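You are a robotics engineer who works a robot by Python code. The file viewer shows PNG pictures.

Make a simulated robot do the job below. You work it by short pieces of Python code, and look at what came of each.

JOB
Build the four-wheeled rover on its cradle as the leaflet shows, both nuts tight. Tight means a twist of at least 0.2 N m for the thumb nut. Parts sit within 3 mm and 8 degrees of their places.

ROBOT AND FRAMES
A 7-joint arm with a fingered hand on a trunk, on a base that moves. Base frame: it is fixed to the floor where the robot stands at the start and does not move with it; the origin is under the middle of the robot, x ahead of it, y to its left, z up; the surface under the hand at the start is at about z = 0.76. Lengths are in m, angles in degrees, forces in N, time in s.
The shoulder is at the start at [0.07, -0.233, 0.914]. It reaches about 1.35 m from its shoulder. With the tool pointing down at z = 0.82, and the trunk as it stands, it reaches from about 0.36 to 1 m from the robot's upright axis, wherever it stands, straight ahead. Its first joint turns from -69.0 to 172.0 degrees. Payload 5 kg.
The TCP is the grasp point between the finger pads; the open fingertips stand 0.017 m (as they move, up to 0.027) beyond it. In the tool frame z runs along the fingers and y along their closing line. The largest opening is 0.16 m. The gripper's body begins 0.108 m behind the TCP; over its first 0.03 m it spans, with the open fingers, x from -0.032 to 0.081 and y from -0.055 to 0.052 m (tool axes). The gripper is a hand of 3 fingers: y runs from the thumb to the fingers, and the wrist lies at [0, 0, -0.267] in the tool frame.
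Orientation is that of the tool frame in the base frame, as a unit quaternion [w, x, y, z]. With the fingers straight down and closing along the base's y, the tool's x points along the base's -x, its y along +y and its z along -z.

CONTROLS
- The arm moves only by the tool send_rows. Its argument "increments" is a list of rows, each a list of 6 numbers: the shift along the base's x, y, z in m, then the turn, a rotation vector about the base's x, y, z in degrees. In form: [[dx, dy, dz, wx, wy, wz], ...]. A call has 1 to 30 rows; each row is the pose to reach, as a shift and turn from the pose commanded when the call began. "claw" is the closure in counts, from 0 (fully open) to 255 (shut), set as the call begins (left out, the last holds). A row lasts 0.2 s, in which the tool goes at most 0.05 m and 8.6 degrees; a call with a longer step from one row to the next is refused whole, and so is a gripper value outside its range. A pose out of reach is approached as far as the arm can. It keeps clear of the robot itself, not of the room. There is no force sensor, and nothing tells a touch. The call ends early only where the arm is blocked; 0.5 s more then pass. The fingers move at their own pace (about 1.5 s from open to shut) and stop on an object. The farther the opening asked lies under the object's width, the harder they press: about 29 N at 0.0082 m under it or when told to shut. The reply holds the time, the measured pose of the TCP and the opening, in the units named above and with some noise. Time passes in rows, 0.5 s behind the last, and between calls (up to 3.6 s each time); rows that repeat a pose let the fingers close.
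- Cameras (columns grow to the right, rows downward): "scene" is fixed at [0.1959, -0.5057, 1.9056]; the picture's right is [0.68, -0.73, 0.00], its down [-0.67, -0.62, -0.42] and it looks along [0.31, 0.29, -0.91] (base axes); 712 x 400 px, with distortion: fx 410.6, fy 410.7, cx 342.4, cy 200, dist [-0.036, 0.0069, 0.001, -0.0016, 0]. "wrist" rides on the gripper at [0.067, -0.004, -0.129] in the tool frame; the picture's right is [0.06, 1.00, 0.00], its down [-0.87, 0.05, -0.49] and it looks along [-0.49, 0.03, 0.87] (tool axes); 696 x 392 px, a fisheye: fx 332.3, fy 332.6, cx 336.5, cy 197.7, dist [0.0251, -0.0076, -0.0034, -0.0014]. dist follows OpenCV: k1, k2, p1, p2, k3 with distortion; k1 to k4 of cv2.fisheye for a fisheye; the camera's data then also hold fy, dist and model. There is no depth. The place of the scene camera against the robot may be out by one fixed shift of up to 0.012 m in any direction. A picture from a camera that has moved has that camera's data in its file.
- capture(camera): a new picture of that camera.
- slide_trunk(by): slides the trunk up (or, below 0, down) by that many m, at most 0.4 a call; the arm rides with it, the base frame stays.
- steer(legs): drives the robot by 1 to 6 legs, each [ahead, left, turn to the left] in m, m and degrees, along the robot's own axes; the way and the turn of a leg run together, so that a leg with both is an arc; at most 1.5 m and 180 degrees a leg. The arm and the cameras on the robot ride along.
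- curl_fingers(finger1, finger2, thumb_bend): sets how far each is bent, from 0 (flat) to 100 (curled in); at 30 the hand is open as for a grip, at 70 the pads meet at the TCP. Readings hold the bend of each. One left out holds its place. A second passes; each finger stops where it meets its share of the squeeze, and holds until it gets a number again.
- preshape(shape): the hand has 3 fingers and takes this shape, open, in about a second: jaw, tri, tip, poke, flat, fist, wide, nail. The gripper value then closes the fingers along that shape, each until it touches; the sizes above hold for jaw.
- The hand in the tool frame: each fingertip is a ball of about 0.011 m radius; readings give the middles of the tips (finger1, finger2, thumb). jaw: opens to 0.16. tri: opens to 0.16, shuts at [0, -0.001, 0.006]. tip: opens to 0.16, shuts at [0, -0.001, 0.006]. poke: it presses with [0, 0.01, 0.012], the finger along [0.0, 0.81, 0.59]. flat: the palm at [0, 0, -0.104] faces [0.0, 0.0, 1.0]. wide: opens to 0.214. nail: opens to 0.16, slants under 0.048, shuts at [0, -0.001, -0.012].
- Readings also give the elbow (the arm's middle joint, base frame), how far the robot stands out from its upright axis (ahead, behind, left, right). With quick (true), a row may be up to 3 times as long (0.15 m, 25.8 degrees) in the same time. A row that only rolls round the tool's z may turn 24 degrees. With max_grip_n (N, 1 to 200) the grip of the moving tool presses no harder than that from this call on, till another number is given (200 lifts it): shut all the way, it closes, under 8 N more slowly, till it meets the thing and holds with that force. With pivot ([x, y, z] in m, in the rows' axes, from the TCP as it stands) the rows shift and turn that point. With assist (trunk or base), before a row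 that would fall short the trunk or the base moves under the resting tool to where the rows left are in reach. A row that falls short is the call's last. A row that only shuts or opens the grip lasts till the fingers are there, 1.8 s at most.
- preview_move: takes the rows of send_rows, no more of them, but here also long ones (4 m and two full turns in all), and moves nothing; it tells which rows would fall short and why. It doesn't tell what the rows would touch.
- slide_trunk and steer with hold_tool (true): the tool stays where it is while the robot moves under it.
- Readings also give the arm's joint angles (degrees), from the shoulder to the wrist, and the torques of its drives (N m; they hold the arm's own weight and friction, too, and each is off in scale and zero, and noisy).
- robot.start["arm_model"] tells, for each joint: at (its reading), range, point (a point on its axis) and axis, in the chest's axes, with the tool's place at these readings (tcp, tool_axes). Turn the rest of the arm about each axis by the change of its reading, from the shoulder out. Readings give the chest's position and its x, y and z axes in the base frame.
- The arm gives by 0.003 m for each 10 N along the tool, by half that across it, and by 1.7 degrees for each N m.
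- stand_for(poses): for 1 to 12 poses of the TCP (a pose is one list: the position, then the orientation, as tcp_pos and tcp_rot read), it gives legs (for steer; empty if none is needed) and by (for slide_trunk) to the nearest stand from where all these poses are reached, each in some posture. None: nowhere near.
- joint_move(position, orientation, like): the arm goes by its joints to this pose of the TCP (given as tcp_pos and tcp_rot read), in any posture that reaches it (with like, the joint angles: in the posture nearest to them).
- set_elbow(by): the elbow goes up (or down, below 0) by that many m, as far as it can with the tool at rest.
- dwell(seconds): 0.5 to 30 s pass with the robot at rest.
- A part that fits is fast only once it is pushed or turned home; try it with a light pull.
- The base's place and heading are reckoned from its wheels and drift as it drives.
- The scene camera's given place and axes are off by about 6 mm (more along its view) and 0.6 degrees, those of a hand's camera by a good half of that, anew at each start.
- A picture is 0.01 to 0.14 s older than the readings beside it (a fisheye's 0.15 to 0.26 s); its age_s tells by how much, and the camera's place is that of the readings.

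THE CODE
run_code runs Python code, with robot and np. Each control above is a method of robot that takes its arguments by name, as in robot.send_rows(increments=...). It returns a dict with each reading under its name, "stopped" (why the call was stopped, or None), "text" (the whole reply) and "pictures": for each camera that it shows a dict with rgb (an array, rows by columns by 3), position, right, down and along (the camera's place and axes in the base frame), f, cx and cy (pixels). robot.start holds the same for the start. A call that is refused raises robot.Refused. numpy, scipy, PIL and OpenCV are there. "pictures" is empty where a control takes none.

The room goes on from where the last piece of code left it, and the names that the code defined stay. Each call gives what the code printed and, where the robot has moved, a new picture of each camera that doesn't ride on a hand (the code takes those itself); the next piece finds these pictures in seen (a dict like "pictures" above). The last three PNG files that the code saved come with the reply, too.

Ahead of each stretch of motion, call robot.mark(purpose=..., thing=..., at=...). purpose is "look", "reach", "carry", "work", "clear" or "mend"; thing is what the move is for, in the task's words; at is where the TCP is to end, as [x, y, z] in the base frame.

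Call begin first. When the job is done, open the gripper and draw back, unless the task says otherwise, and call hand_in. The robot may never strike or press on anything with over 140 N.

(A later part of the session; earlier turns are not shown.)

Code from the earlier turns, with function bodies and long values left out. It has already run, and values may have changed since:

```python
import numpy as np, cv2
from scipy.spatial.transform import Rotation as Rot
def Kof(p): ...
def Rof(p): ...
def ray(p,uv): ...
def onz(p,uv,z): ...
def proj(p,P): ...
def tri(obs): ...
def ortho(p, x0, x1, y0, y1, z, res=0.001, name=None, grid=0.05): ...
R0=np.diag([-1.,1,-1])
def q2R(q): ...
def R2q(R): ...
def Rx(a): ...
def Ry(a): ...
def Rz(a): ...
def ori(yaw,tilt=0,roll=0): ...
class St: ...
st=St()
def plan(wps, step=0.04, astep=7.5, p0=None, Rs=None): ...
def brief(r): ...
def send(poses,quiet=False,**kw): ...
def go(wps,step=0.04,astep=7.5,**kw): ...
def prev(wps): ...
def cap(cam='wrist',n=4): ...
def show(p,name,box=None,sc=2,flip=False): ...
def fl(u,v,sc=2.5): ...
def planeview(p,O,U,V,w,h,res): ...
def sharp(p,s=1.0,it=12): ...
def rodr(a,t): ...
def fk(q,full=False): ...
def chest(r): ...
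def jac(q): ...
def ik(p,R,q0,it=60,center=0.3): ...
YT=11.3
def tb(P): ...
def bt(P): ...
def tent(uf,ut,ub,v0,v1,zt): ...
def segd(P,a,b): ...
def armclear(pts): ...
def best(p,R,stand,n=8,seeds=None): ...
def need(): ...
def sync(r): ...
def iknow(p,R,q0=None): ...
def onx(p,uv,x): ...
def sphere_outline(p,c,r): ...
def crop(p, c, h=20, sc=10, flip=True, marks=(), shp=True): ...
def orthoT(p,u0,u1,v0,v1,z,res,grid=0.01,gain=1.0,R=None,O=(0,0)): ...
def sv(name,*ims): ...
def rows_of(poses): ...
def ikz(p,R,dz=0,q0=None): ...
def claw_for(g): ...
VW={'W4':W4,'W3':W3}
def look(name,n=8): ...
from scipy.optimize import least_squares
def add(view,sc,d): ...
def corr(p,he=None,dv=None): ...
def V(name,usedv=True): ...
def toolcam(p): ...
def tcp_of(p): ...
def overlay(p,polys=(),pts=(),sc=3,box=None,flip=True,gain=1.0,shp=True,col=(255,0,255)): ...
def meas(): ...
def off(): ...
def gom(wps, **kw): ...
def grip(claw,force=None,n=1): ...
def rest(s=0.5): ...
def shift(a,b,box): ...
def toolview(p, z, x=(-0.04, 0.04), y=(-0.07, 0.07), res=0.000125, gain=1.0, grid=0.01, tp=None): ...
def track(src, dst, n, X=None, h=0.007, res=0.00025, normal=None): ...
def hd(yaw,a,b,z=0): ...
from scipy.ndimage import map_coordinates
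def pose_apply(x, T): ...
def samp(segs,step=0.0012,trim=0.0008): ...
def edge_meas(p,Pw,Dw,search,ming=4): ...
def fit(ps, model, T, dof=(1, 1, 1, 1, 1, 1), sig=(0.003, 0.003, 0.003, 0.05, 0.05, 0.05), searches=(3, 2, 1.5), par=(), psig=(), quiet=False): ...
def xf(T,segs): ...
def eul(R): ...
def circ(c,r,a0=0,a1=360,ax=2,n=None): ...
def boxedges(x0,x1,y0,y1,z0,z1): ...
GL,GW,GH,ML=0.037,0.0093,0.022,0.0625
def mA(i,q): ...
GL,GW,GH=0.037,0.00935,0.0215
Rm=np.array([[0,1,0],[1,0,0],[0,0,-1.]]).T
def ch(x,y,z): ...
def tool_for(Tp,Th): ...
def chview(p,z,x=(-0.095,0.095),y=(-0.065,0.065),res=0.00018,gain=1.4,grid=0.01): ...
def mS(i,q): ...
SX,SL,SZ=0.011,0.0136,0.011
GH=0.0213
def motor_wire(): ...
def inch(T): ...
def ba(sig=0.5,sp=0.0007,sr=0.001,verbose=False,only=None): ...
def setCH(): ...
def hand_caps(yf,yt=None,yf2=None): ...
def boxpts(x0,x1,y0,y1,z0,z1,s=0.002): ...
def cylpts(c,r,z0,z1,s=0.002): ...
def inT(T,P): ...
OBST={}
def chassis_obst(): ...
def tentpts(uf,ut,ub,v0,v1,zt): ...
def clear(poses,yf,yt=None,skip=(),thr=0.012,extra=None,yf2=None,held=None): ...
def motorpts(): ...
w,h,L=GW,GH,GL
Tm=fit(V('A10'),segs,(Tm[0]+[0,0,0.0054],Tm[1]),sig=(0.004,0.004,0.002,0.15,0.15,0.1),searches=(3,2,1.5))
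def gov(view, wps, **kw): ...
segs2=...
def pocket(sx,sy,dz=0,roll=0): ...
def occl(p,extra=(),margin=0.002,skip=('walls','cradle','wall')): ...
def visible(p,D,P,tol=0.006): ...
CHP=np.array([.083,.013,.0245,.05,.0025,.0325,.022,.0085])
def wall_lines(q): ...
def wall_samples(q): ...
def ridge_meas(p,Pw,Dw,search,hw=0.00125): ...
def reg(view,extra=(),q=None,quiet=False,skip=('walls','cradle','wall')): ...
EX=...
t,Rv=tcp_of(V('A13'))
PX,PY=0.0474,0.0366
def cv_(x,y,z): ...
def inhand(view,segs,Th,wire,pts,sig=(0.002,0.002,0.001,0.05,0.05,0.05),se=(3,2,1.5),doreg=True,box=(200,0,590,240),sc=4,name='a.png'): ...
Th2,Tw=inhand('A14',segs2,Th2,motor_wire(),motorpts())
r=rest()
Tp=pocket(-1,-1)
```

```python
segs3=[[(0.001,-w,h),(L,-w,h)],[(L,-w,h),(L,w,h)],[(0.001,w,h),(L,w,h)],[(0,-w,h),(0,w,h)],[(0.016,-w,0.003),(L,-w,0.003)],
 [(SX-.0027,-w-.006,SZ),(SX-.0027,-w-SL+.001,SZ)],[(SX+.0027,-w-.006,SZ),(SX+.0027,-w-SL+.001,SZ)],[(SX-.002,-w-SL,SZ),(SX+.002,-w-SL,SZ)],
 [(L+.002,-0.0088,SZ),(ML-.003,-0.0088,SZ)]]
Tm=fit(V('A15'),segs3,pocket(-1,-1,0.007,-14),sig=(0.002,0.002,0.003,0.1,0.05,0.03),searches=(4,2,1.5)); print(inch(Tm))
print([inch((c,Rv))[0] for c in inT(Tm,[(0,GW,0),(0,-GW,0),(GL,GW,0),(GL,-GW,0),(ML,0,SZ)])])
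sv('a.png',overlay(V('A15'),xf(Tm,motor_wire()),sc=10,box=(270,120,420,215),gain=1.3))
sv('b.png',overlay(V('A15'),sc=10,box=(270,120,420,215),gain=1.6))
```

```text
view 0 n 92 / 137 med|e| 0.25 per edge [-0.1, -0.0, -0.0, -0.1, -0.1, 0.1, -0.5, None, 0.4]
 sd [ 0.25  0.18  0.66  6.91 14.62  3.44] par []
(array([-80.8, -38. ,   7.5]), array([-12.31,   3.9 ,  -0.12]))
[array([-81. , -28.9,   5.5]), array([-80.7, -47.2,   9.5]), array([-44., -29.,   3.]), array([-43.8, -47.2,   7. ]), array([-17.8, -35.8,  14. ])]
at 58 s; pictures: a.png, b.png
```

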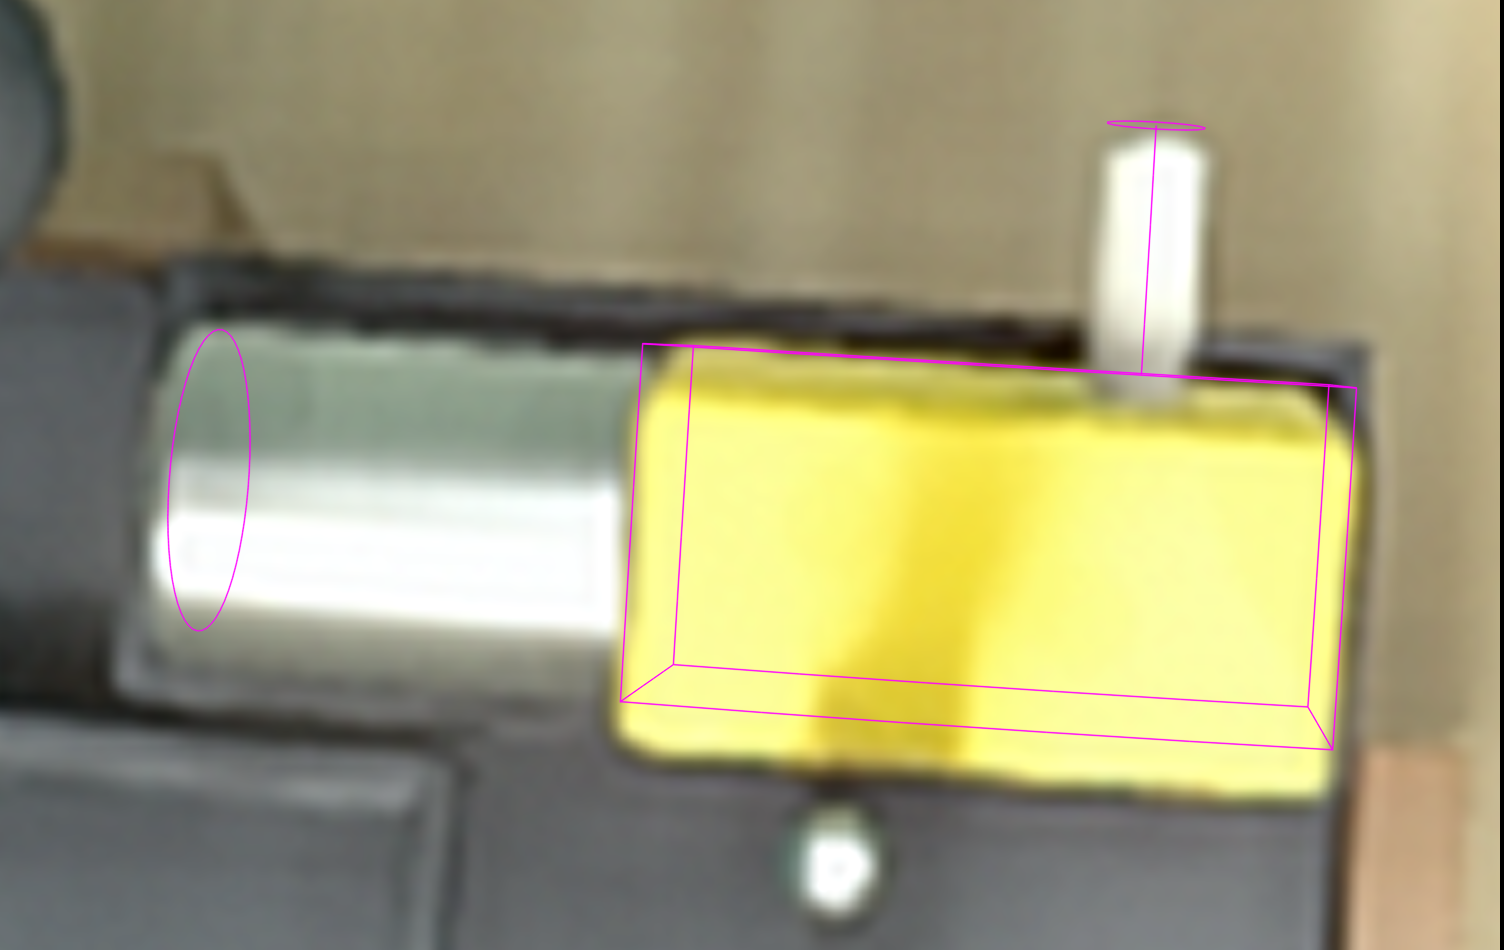

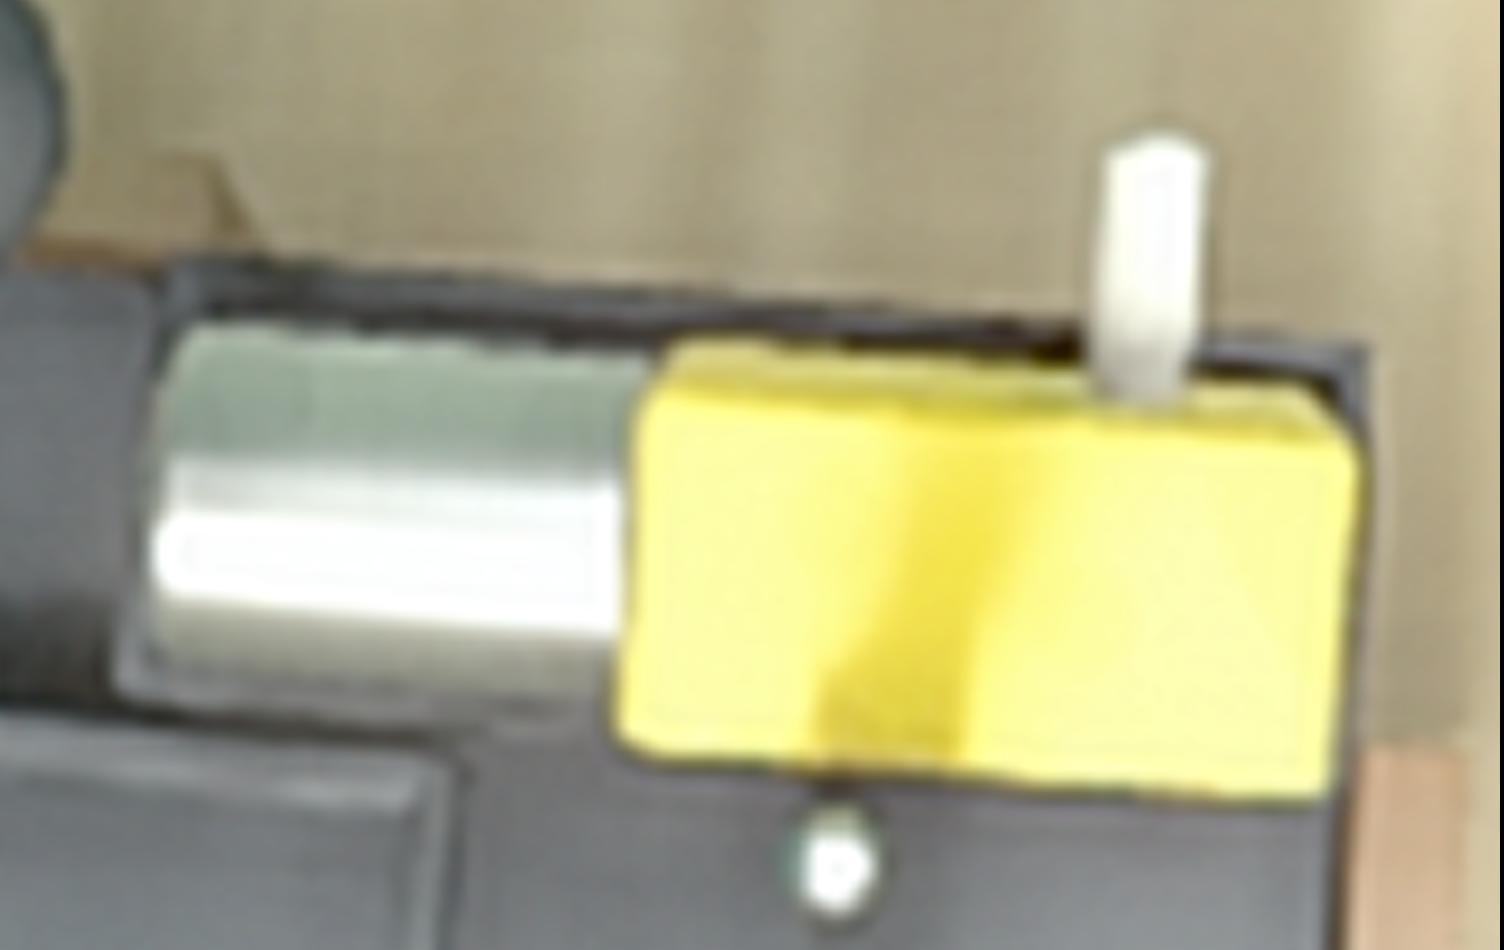

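```python
def ovpix(box,sc,x,y): return np.array([box[2]-(x+1)/sc,box[3]-(y+1)/sc])
def pnp(p,P,uv,T,sig=(0.005,0.005,0.005,0.3,0.3,0.3),dof=(1,1,1,1,1,1)):
    dof=np.array(dof,bool);sg=np.array(sig)[dof]
    def un(x): y=np.zeros(6);y[dof]=x;return pose_apply(y,T)
    s=least_squares(lambda x:np.r_[((proj(p,inT(un(x),P))-uv)/0.5).ravel(),x/sg],np.zeros(dof.sum()),x_scale=sg)
    T2=un(s.x);print(' pnp res',np.round(proj(p,inT(T2,P))-uv,1).tolist());return T2
bx=(270,120,420,215)
P=[(L,-w,h),(0,-w,h),(0,w,h),(L,w,h),(L,-w,0),(0,-w,0),(SX,-w-SL,SZ)]
uv=np.array([ovpix(bx,10,*u) for u in [(638,392),(1365,442),(1332,805),(615,758),(675,338),(1310,388),(1157,140)]])
Tm=pnp(V('A15'),P,uv,pocket(-1,-1,0.005,-18)); print(inch(Tm))
segs3[4]=[(0.016,-w,0.0),(L,-w,0.0)]
Tm=fit(V('A15'),segs3,Tm,sig=(0.002,0.002,0.003,0.1,0.05,0.03),searches=(1.5,1.5)); print(inch(Tm))
print([inch((c,Rv))[0] for c in inT(Tm,[(0,GW,0),(0,-GW,0),(GL,GW,0),(GL,-GW,0),(ML,0,SZ)])])
sv('a.png',overlay(V('A15'),xf(Tm,motor_wire()),sc=10,box=(270,120,420,215),gain=1.3))
S3=cap('scene',12); show(sharp(S3,0.6,5),'s.png',box=(225,185,315,275),sc=10)
```

```text
pnp res [[0.1, -0.2], [-0.1, -0.2], [-0.0, 0.4], [-0.0, 0.6], [0.7, -0.2], [-0.6, 0.3], [-0.0, -0.7]]
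(array([-79.7, -37.7,   8.9]), array([-19.69,   0.07,   0.25]))
 view 0 n 117 / 137 med|e| 0.16 per edge [0.1, -0.1, -0.0, -0.0, 0.1, 0.2, -0.4, -0.8, None]
 sd [ 0.34  0.14  0.55  6.66 19.12  3.51] par []
(array([-80.3, -38.1,   6.8]), array([-20.  ,   1.93,  -0.33]))
[array([-80.3, -29.3,   3.6]), array([-80.2, -46.9,  10. ]), array([-43.4, -29.5,   2.3]), array([-43.2, -47.1,   8.7]), array([-17.4, -34.7,  15. ])]
at 58 s; pictures: a.png, s.png
```

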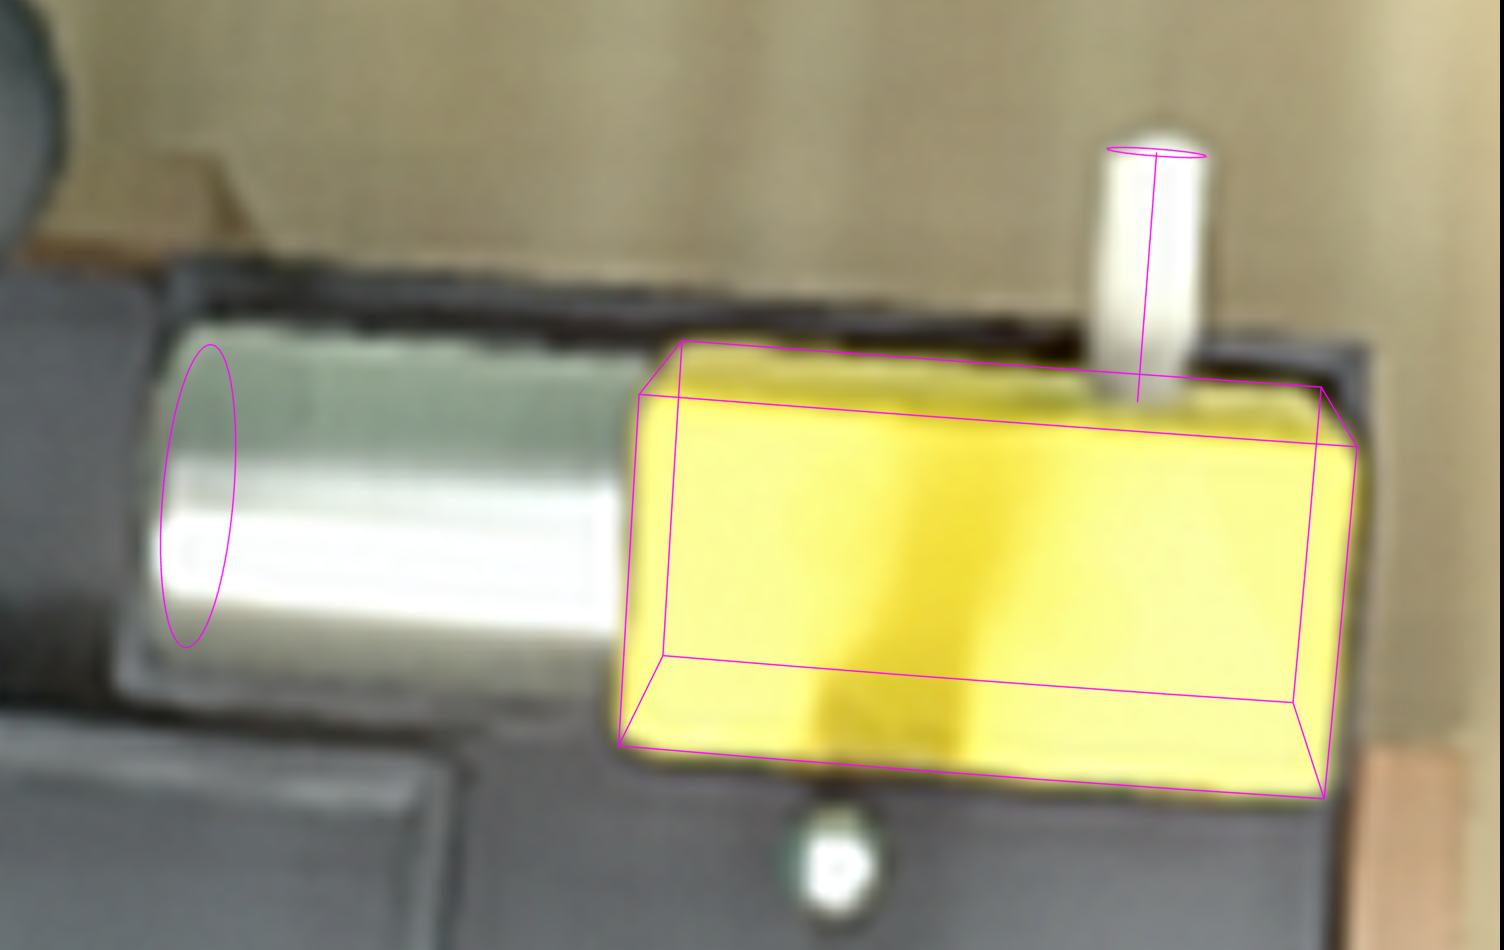

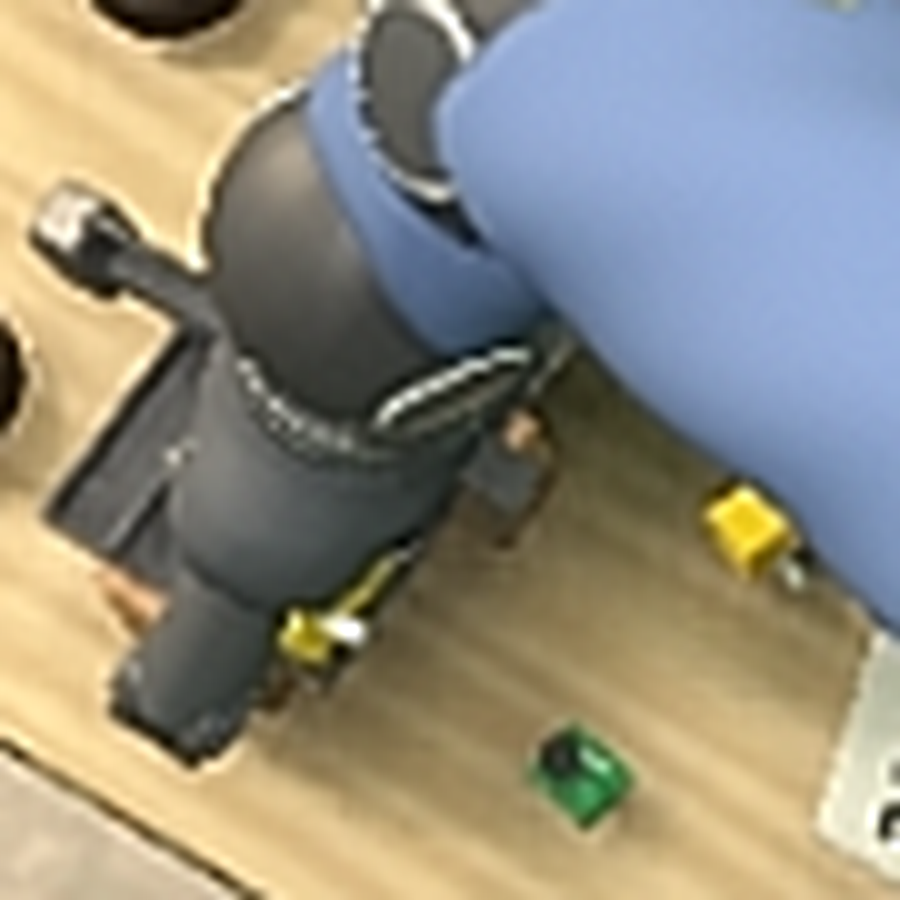

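```python
t,Rv=tcp_of(V('A15')); th=np.array(VW['A15']['rd']['fingertips'][2]); print(th,inch((t+Rv@th,Rv))[0])
def thumb_at(x,y,z): return ch(x/1000,y/1000,z/1000)-Rv@th
wps=[(thumb_at(-69.3,-55.5,47),None,0.012),(thumb_at(-69.3,-55.5,38.5),None,0.004),(thumb_at(-69.3,-58.5,35),None,0.002),(thumb_at(-69.3,-58.5,29.5),None,0.002)]
clear(plan(wps,p0=t,Rs=Rv),0.0475,0.0485,extra={'gearbox':inT(Tm,boxpts(0,ML,-GW,GW,0,GH))})
robot.mark(purpose='mend',thing='first motor (right it in its pocket)',at=[float(x) for x in wps[-1][0]])
r=gov('A15',wps); print(r['fingertips'])
look('A16',4)
sv('a.png',overlay(V('A16'),xf(pocket(-1,-1),motor_wire()),sc=5,box=(170,80,450,240),gain=1.3))
```

```text
[ 0.0003 -0.0489  0.0039] [-99.3 -36.7  44.8]
  clear: {'walls': (10.1, 'thtip', 11), 'gearbox': (5.8, 'thtip', 11)} of 12
t 60.9 tcp [0.348, -0.0997, 0.8336] err mm [ 0.2 -2.4  0.1] deg [ 0.1 -0.2 -0.4] gap 0.0737 stopped None
[[0.0153, 0.0467, 0.0057], [-0.0145, 0.048, 0.0057], [0.0003, -0.0489, 0.0039]]
at 61 s; pictures: scene, a.png
```

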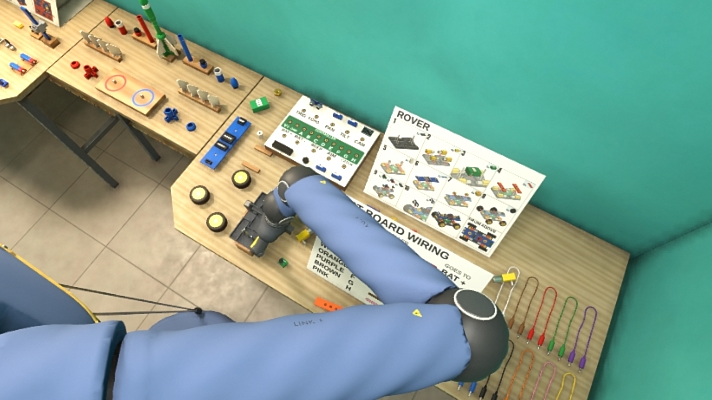

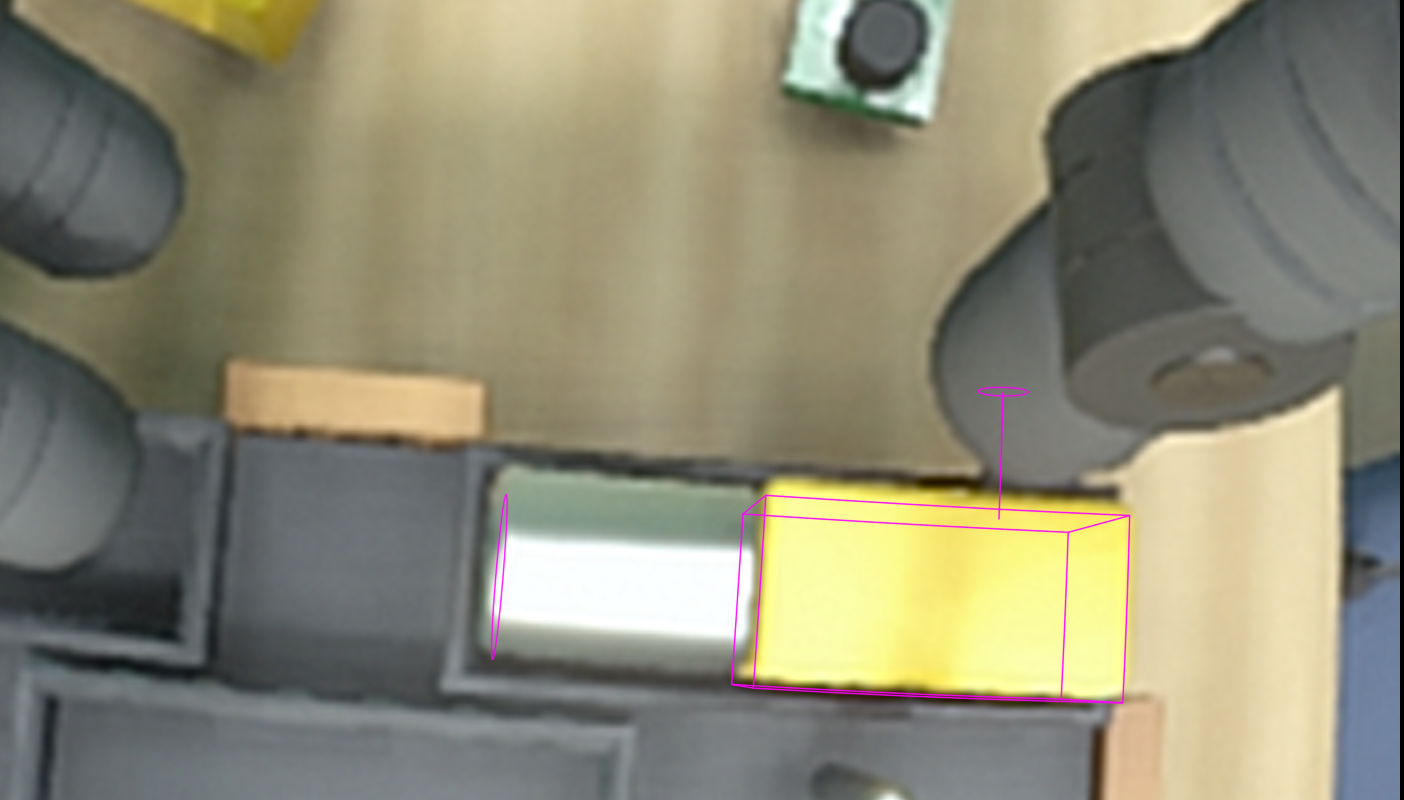

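```python
OBST['motNR']=inT(pocket(-1,-1),motorpts())
def top4(y0=-1,y1=1): return [[(0,-w,h),(L,-w,h)],[(L,-w,h),(L,w,h)],[(0,w,h),(L,w,h)],[(0,-w,h),(0,w,h)]]
TB=fit(V('W4'),top4(),(bt([0.3575,-0.2145,0.76]),Rz(YT-21)),dof=(1,1,0,0,0,1),sig=(0.005,0.005,0,0,0,0.1),searches=(4,2,1.5)); print(tb(TB[0]),eul(TB[1]))
sv('b.png',overlay(V('W4'),xf(TB,motor_wire()),sc=8,box=(220,110,300,200)))
def motor_grasp(Tm,flip=False,zc=0.015):
    yaw=eul(Tm[1])[2]+(90 if flip else -90)
    p=Tm[0]+Tm[1]@[ML/2+(-0.0015 if not flip else 0.001),0,zc+0.006]
    return p,yaw
gp,yaw=motor_grasp(TB); gR=ori(yaw); print(gp,yaw)
t=meas()[0]
wps=[(t+[0,0,0.03],None,0.015),(gp+[0,0.008,0.07],gR),(gp+[0,0,0.038],gR,0.02),(gp+[0,0,0.032],gR,0.006)]
clear(plan(wps+[(gp,gR,0.01)])[1:],0.053,extra={'m':inT(TB,motorpts())},thr=0.02)
r=prev(wps+[(gp,gR)])
if 'every row' in r['text']:
    robot.mark(purpose='reach',thing='second motor',at=[float(x) for x in gp])
    r=go(wps,claw=claw_for(0.084)); r=rest(); brief(r); print(r['fingertips'],r['joint angles'])
    look('B1')
    sv('a.png',overlay(V('B1'),xf(TB,motor_wire())+xf(pocket(-1,-1),motor_wire()),sc=3.5,box=(100,0,560,260),gain=1.2))
```

```text
view 0 n 48 / 90 med|e| 0.12 per edge [-1.0, 0.0, 0.0, -0.0]
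 sd [ 0.12  0.19 11.36] par []
[ 0.36152957 -0.21564437  0.76      ] [ 0.    0.   -9.39]
[ 0.42612747 -0.14547617  0.781     ] -99.39
  clear: {'card': (12.1, 'palm', 8), 'motNR': (19.9, 'thtip', 0), 'm': (10.9, 'f1tip', 12), 'table': (4.5, 'f1tip', 12)} of 13
every row is in reach
fingertips at the last pose, as now bent (base frame): [[0.475, -0.14, 0.775], [0.471, -0.169, 0.775], [0.378, -0.138, 0.775]]
t 63.4 tcp [0.4262, -0.1472, 0.814] err mm [ 0.1 -1.7  1. ] deg [ 0.1 -0.2 -0. ] gap 0.0832 stopped None
t 63.9 tcp [0.4252, -0.148, 0.8127] err mm [-0.9 -2.5 -0.3] deg [ 0.3 -0.3 -0. ] gap 0.0832 stopped None
[[0.0151, 0.0516, 0.0052], [-0.0149, 0.0521, 0.0058], [-0.0005, -0.0541, 0.0048]] [61.5, 46.1, -97.8, 107.0, -67.1, -27.3, 169.2]
at 64 s; pictures: scene, b.png, a.png
```

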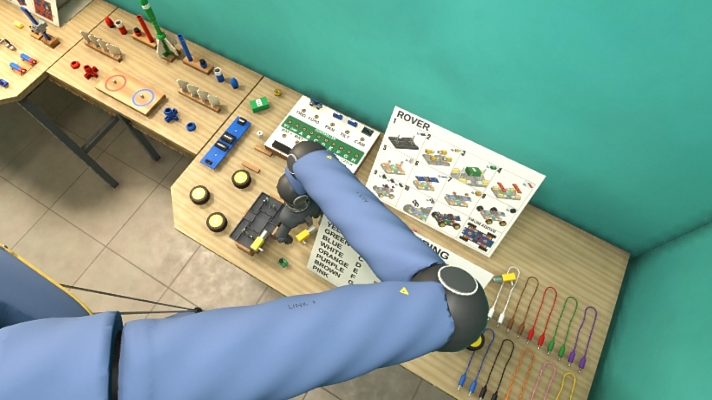

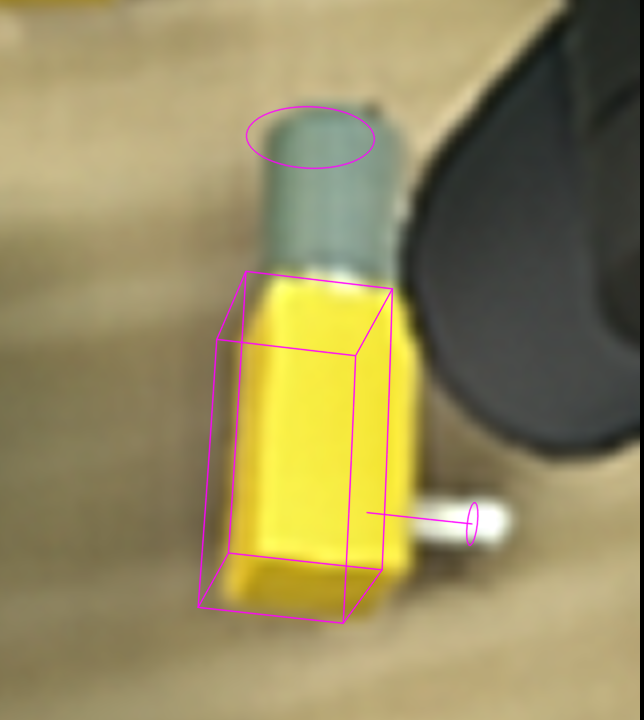

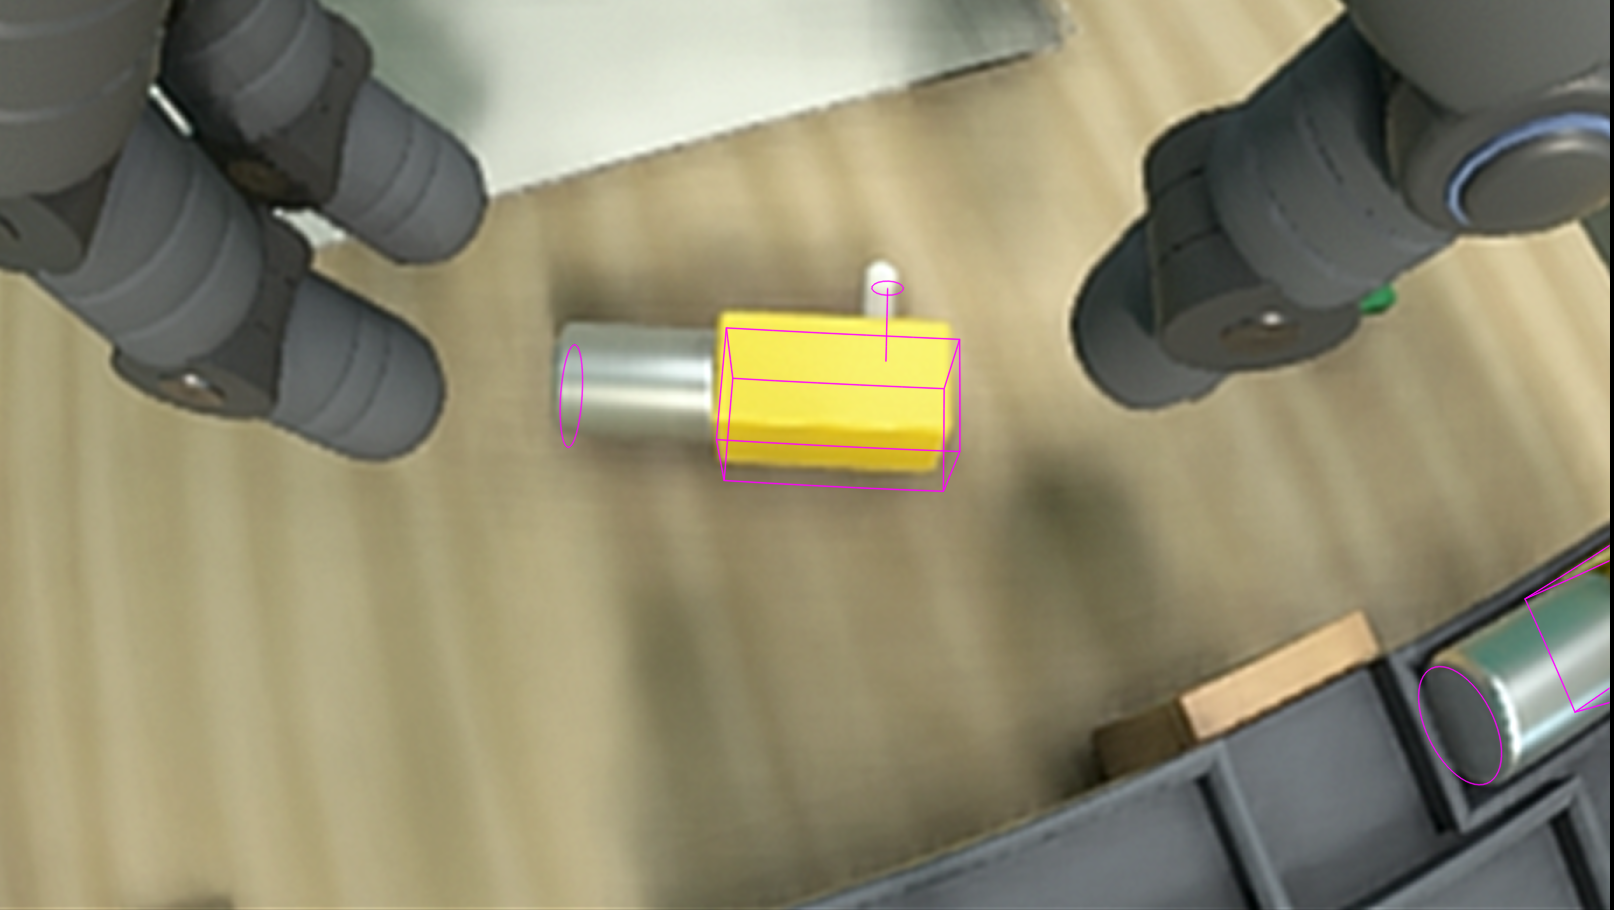

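```python
def coarse(p,segs,T,axes=((1,0,0),(0,1,0)),rng_=0.007,step=0.0005,yaws=(0,),zax=(0,0,1)):
    im=cv2.GaussianBlur(p['rgb'].astype(np.float32),(0,0),0.7);gx=cv2.Sobel(im,cv2.CV_32F,1,0)/8;gy=cv2.Sobel(im,cv2.CV_32F,0,1)/8
    P,D,I=samp(segs,0.002);best=(-1,None);c=P.mean(0)
    g=np.arange(-rng_,rng_+1e-9,step);A,B=np.meshgrid(g,g);sh=A.ravel()[:,None]*np.array(axes[0])+B.ravel()[:,None]*np.array(axes[1])
    for a in yaws:
        R=Rot.from_rotvec(np.radians(a)*np.array(zax,float)).as_matrix()@T[1];t=T[0]+T[1]@c-R@c;Pw=P@R.T+t
        u=proj(p,Pw);tt=proj(p,Pw+D@R.T*0.0005)-u;tt/=np.linalg.norm(tt,axis=1)[:,None]
        U=proj(p,(Pw[None]+sh[:,None]).reshape(-1,3)).reshape(len(sh),-1,2).astype(np.float32)
        X=cv2.remap(gx,U[...,0],U[...,1],cv2.INTER_LINEAR);Y=cv2.remap(gy,U[...,0],U[...,1],cv2.INTER_LINEAR)
        s=np.sqrt(np.linalg.norm(-X*tt[None,:,1,None]+Y*tt[None,:,0,None],axis=2)).mean(1);j=s.argmax()
        if s[j]>best[0]: best=(s[j],(t+sh[j],R))
    return best[1]
def motor_segs(p,T):
    c=T[1].T@(p['position']-T[0]);S=top4()
    if c[1]>w*1.5: S.append([(0,w,0),(L,w,0)])
    if c[1]<-w*1.5: S+= [[(0.016,-w,0),(L,-w,0)]]
    return S
def find_motor(view,T,z=False):
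    p=V(view);S=motor_segs(p,T);T=coarse(p,S,T,yaws=(-6,-4,-2,0,2,4,6))
    return fit(p,S,T,dof=(1,1,z,0,0,1),searches=(1.5,1.2))
TB=find_motor('B1',TB); print(tb(TB[0]),eul(TB[1]))
sv('a.png',overlay(V('B1'),xf(TB,motor_wire()),sc=6,box=(230,110,450,220),gain=1.2))
gp,yaw=motor_grasp(TB); gR=ori(yaw); print(gp,yaw,tcp_of(V('B1'))[0])
```

```text
view 0 n 104 / 120 med|e| 0.24 per edge [0.2, 0.2, 0.1, -0.0, -0.5]
 sd [0.07 0.09 3.98] par []
[ 0.36179143 -0.21918027  0.76      ] [ 0.    0.   -8.93]
[ 0.42711486 -0.14865803  0.781     ] -98.93 [ 0.42608056 -0.14611626  0.81263529]
at 64 s; pictures: a.png
```

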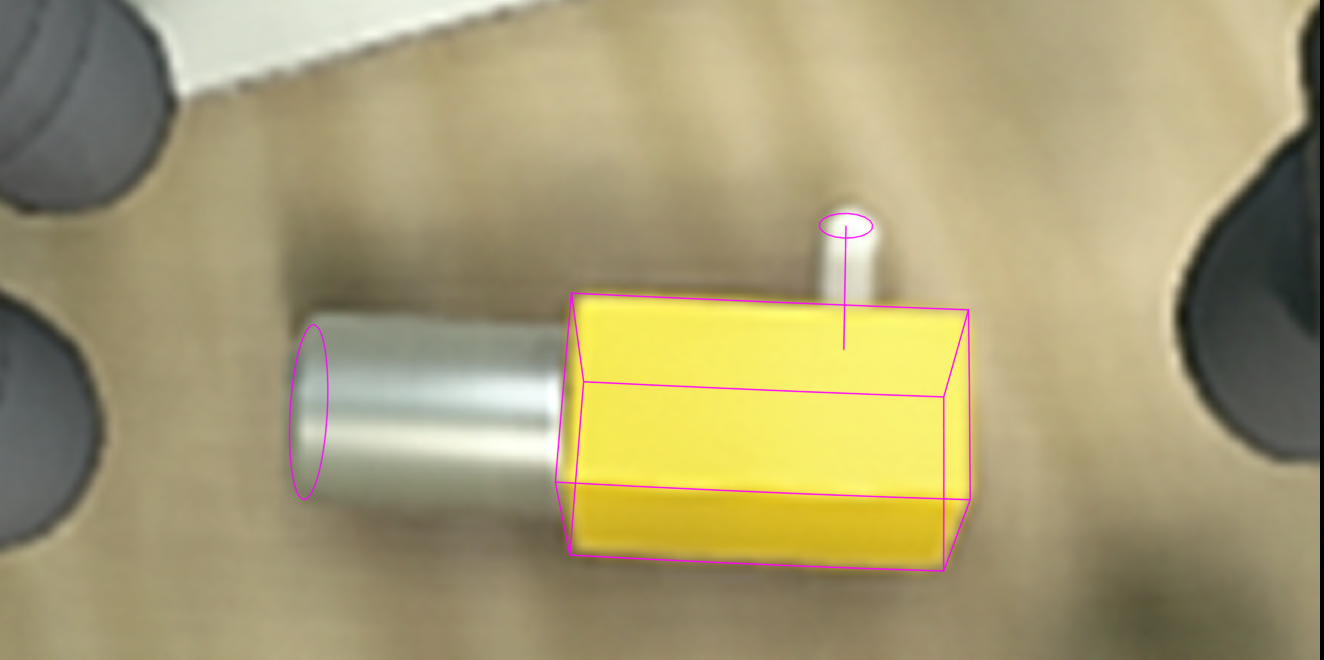

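```python
gov('B1',[(gp+[0,0,0.025],gR,0.008),(gp,None,0.007)])
look('B2',4); T=toolcam(VW['B2'])
TB2=find_motor('B2',TB); t,Rv=tcp_of(V('B2')); print('motor in tool',np.round(Rv.T@(TB2[0]-t)*1000,1),eul(Rv.T@TB2[1]@Rm.T))
Th=(Rv.T@(TB2[0]-t),Rv.T@TB2[1])
cx=inT(Th,[(ML,0,SZ)])[0]; print('can end',np.round(cx*1000,1))
if abs(cx[0])<0.0018:
    grip(claw_for(0.054),force=12)
    robot.mark(purpose='carry',thing='second motor to its pocket (far left)',at=[float(x) for x in ch(PX,PY,0.026)])
    r=go([(st.p+[0,0.001,0.008],None,0.004),(st.p+[0,0.008,0.04],None,0.015)]); print(r['fingertips'])
    look('B3',4); T=toolcam(VW['B3'])
    def inhand_segs(): return [[(0.002,-w,h),(L,-w,h)],[(L,-w,h),(L,w,h)],[(0.002,w,h),(L,w,h)],[(0.001,w,0),(L,w,0)],[(0,w,0.002),(0,w,0.012)],
      [(SX-.0027,-w-.009,SZ),(SX-.0027,-w-SL+.001,SZ)],[(SX+.0027,-w-.009,SZ),(SX+.0027,-w-SL+.001,SZ)],[(L+.002,-0.0083,SZ+.004),(ML-.004,-0.0083,SZ+.004)],[(L+.002,0.0083,SZ-.004),(ML-.008,0.0083,SZ-.004)]]
    Th=coarse(T,inhand_segs(),Th,yaws=(-3,-1.5,0,1.5,3),rng_=0.005)
    Th=fit(T,inhand_segs(),Th,sig=(0.002,0.002,0.001,0.05,0.05,0.05),searches=(2,1.5)); print(np.round(Th[0]*1000,1),eul(Th[1]@Rm.T))
    sv('a.png',overlay(T,xf(Th,motor_wire()),sc=6,box=(220,110,460,240),gain=1.2))
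else: sv('a.png',overlay(V('B2'),xf(TB2,motor_wire()),sc=6,box=(220,110,460,240),gain=1.2))
```

```text
t 65.4 tcp [0.4268, -0.1498, 0.7811] err mm [-0.4 -1.8 -0.3] deg [ 0.3 -0.2  0. ] gap 0.0832 stopped None
 view 0 n 92 / 120 med|e| 0.2 per edge [-0.0, 0.3, 0.2, -0.1, -0.9]
 sd [0.05 0.08 3.46] par []
motor in tool [  1.1 -29.7  20.6] [-0.29 -0.05  0.54]
can end [ 0.5 32.8  9.3]
t 66.9 tcp [0.4269, -0.1496, 0.7812] err mm [-0.3 -1.6 -0.2] deg [ 0.3 -0.2  0. ] gap 0.0546 stopped None
   tips [[0.0145, 0.0395, 0.0064], [-0.0148, 0.0368, 0.006], [0.0002, -0.0386, 0.0047]] bend [56.0, 57.0, 56.0]
t 68.6 tcp [0.427, -0.142, 0.821] err mm [-0.2 -2.  -0.4] deg [-0.3 -0.2 -0.1] gap 0.0544 stopped None
[[0.0145, 0.0395, 0.0064], [-0.0154, 0.0369, 0.0073], [-0.0005, -0.0391, 0.0047]]
 view 0 n 138 / 143 med|e| 0.17 per edge [-0.0, 0.6, -0.0, -0.0, 0.2, -0.3, None, -0.1, 0.2]
 sd [0.14 0.14 0.3  9.05 3.61 4.39] par []
[ -0.4 -28.8  22.1] [ 0.   -0.53 -0.27]
at 69 s; pictures: scene, a.png
```

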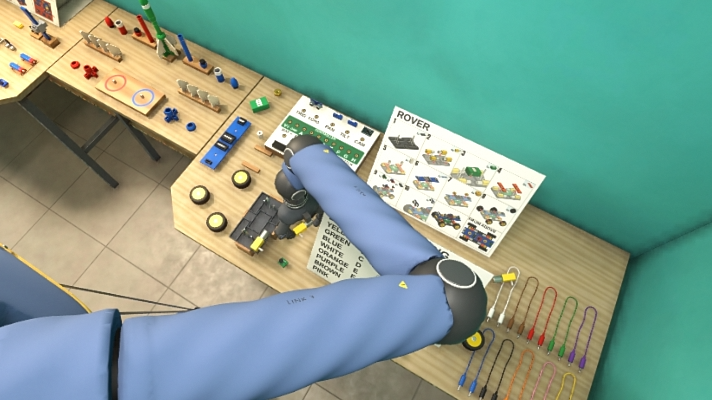

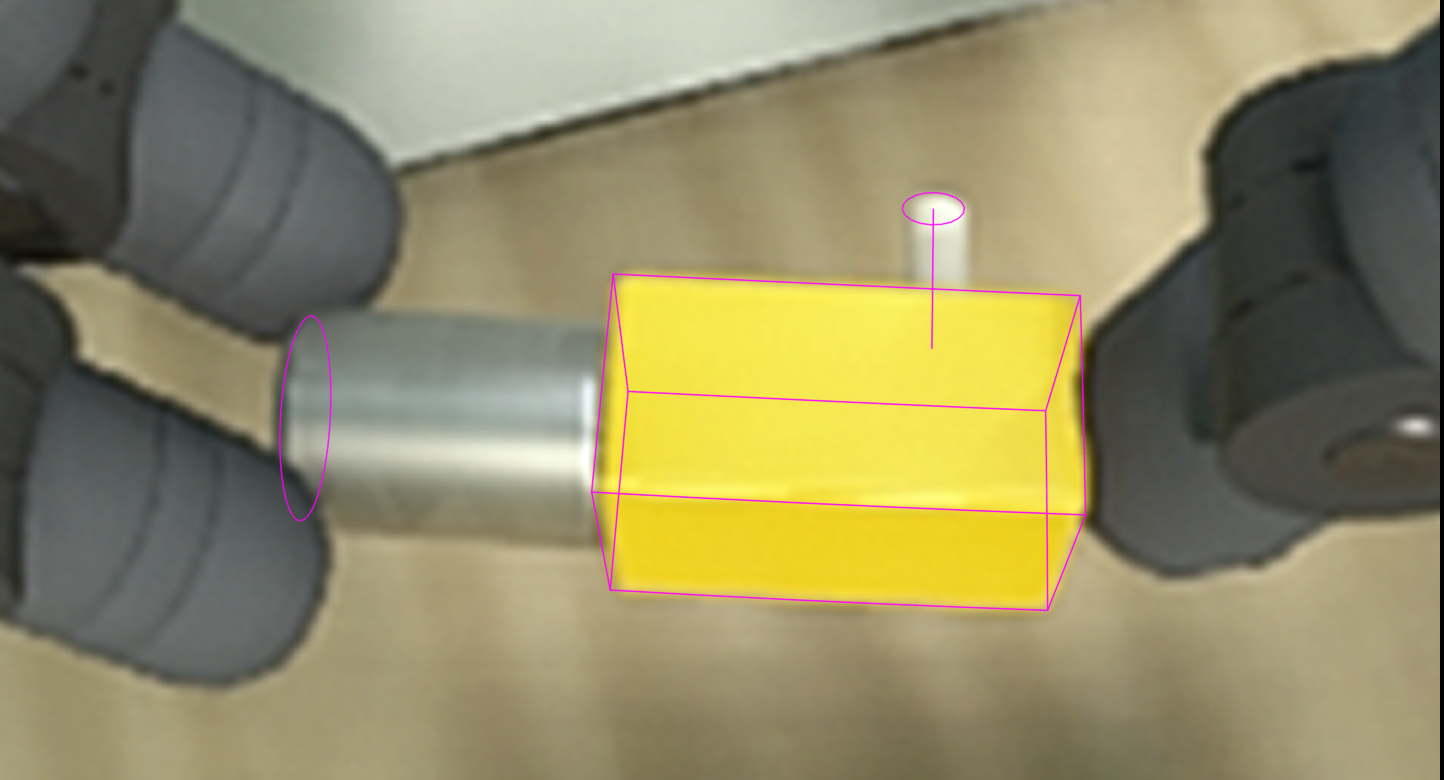

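```python
def yawR(R): return float(np.degrees(np.arctan2(-R[0,1],R[1,1])))
p,R=tool_for(pocket(1,1,0.0135),Th); print(inch((p,R@R0.T)))
wps=[(bt([0.39,-0.205,0.875]),ori(-85)),(bt([0.39,-0.15,0.915]),ori(-35)),(p+[0,0,0.075],ori(70)),(p+[0,0,0.04],R),(p+[0,0,0.008],R,0.016),(p,R,0.008)]
clear(plan(wps),0.038,held=inT(Th,motorpts()),thr=0.02)
r=prev(wps)
if 'every row' in r['text']:
    r=go(wps,astep=8.4); r=rest(); brief(r); print(r['fingertips'],r['joint angles'])
    look('B4'); Th,Tw=inhand('B4',inhand_segs(),Th,motor_wire(),motorpts(),box=(120,0,510,240)); print('target',inch(pocket(1,1)))
```

```text
(array([49.8, 36.5, 35.6]), array([ 0.  ,  0.53, 89.73]))
  clear: {'pins': (9.3, 'held', 30), 'walls': (5.0, 'held', 30), 'cradle': (10.7, 'held', 30)} of 31
every row is in reach
fingertips at the last pose, as now bent (base frame): [[0.359, -0.014, 0.83], [0.355, 0.016, 0.829], [0.433, 0.017, 0.831]]
t 74.6 tcp [0.3941, 0.0108, 0.8353] err mm [-0.2  0.5 -1. ] deg [ 0.1  0.1 -0.4] gap 0.0552 stopped None
t 75.1 tcp [0.3939, 0.0105, 0.8354] err mm [-0.4  0.2 -0.9] deg [ 0.2  0.1 -0.4] gap 0.0552 stopped None
[[0.0154, 0.0376, 0.0066], [-0.015, 0.0369, 0.0062], [-0.0003, -0.039, 0.0043]] [76.0, 27.0, -115.7, 106.3, -62.5, -20.9, -11.6]
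 view 0 n 120 / 143 med|e| 0.18 per edge [0.1, -0.2, 0.0, -0.0, -0.1, 0.4, None, -0.1, -0.3]
 sd [ 0.15  0.15  0.31 10.74  4.29  5.88] par []
 in hand [  0.2 -29.3  22.1] turned [0.75 3.91 0.25]
 reg B4 n 93 / 130 med 0.22 dv [-0.1  1.1 -0.3] [ 0.02 -0.   -0.02]
 part in chassis (array([78. , 36.8, 11.9]), array([  3.72,   0.68, 179.45])) tcp [48.7 37.5 33.9]
target (array([78.6, 36.6,  0. ]), array([  0.,   0., 180.]))
at 75 s; pictures: scene, a.png
```

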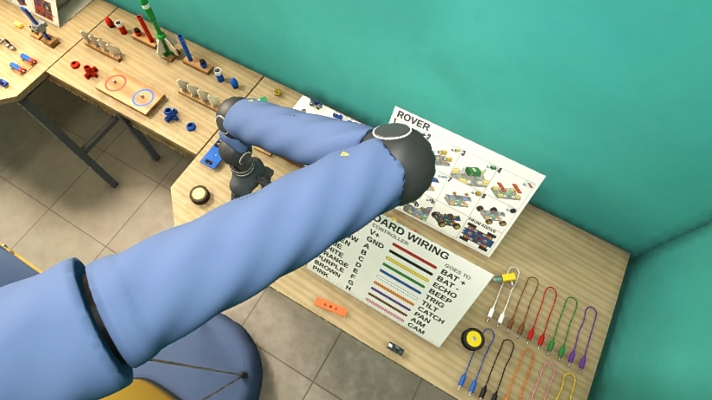

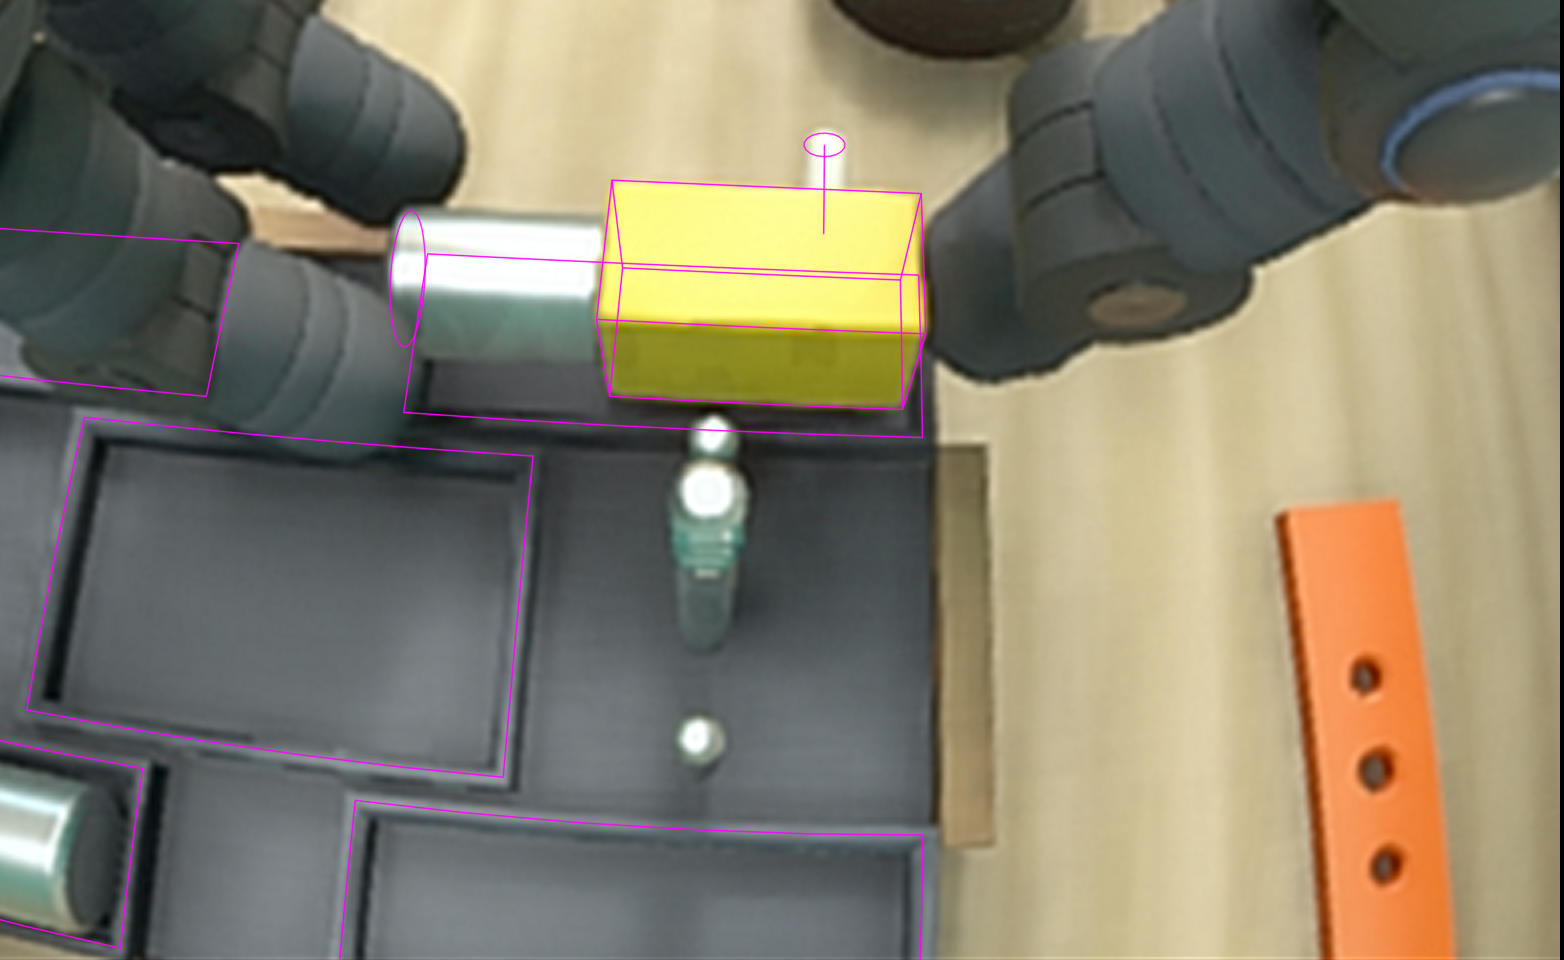

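```python
go([(st.p+cv_(0.6,-0.3,-2),Rz(0.5)@st.R,0.003),(st.p+cv_(0.6,-0.3,-7.3),None,0.0025)]); r=rest(); brief(r); print(r['fingertips'])
look('B5'); Th,Tw=inhand('B5',inhand_segs(),Th,motor_wire(),motorpts(),box=(220,90,480,240),sc=6)
```

```text
t 76.1 tcp [0.3945, 0.0086, 0.829] err mm [-0.5 -1.5 -0. ] deg [ 0.3  0.3 -0.3] gap 0.0558 stopped None
t 76.6 tcp [0.3944, 0.0086, 0.8289] err mm [-0.6 -1.5 -0.1] deg [ 0.3  0.3 -0.3] gap 0.0558 stopped None
[[0.0154, 0.0376, 0.0066], [-0.015, 0.0369, 0.0062], [-0.0003, -0.039, 0.0043]]
 view 0 n 113 / 143 med|e| 0.24 per edge [0.0, -0.1, -0.1, -0.2, -0.0, None, -0.6, None, 0.3]
 sd [ 0.16  0.17  0.33 12.64  4.22  5.69] par []
 in hand [ -0.2 -30.1  22.2] turned [ 1.37  0.86 -0.06]
 reg B5 n 88 / 124 med 0.38 dv [-1.   1.  -0.6] [ 0.02  0.01 -0.03]
 part in chassis (array([79.1, 37. ,  5.1]), array([   4.52,    1.9 , -179.81])) tcp [49.  36.9 27.4]
at 77 s; pictures: scene, a.png
```

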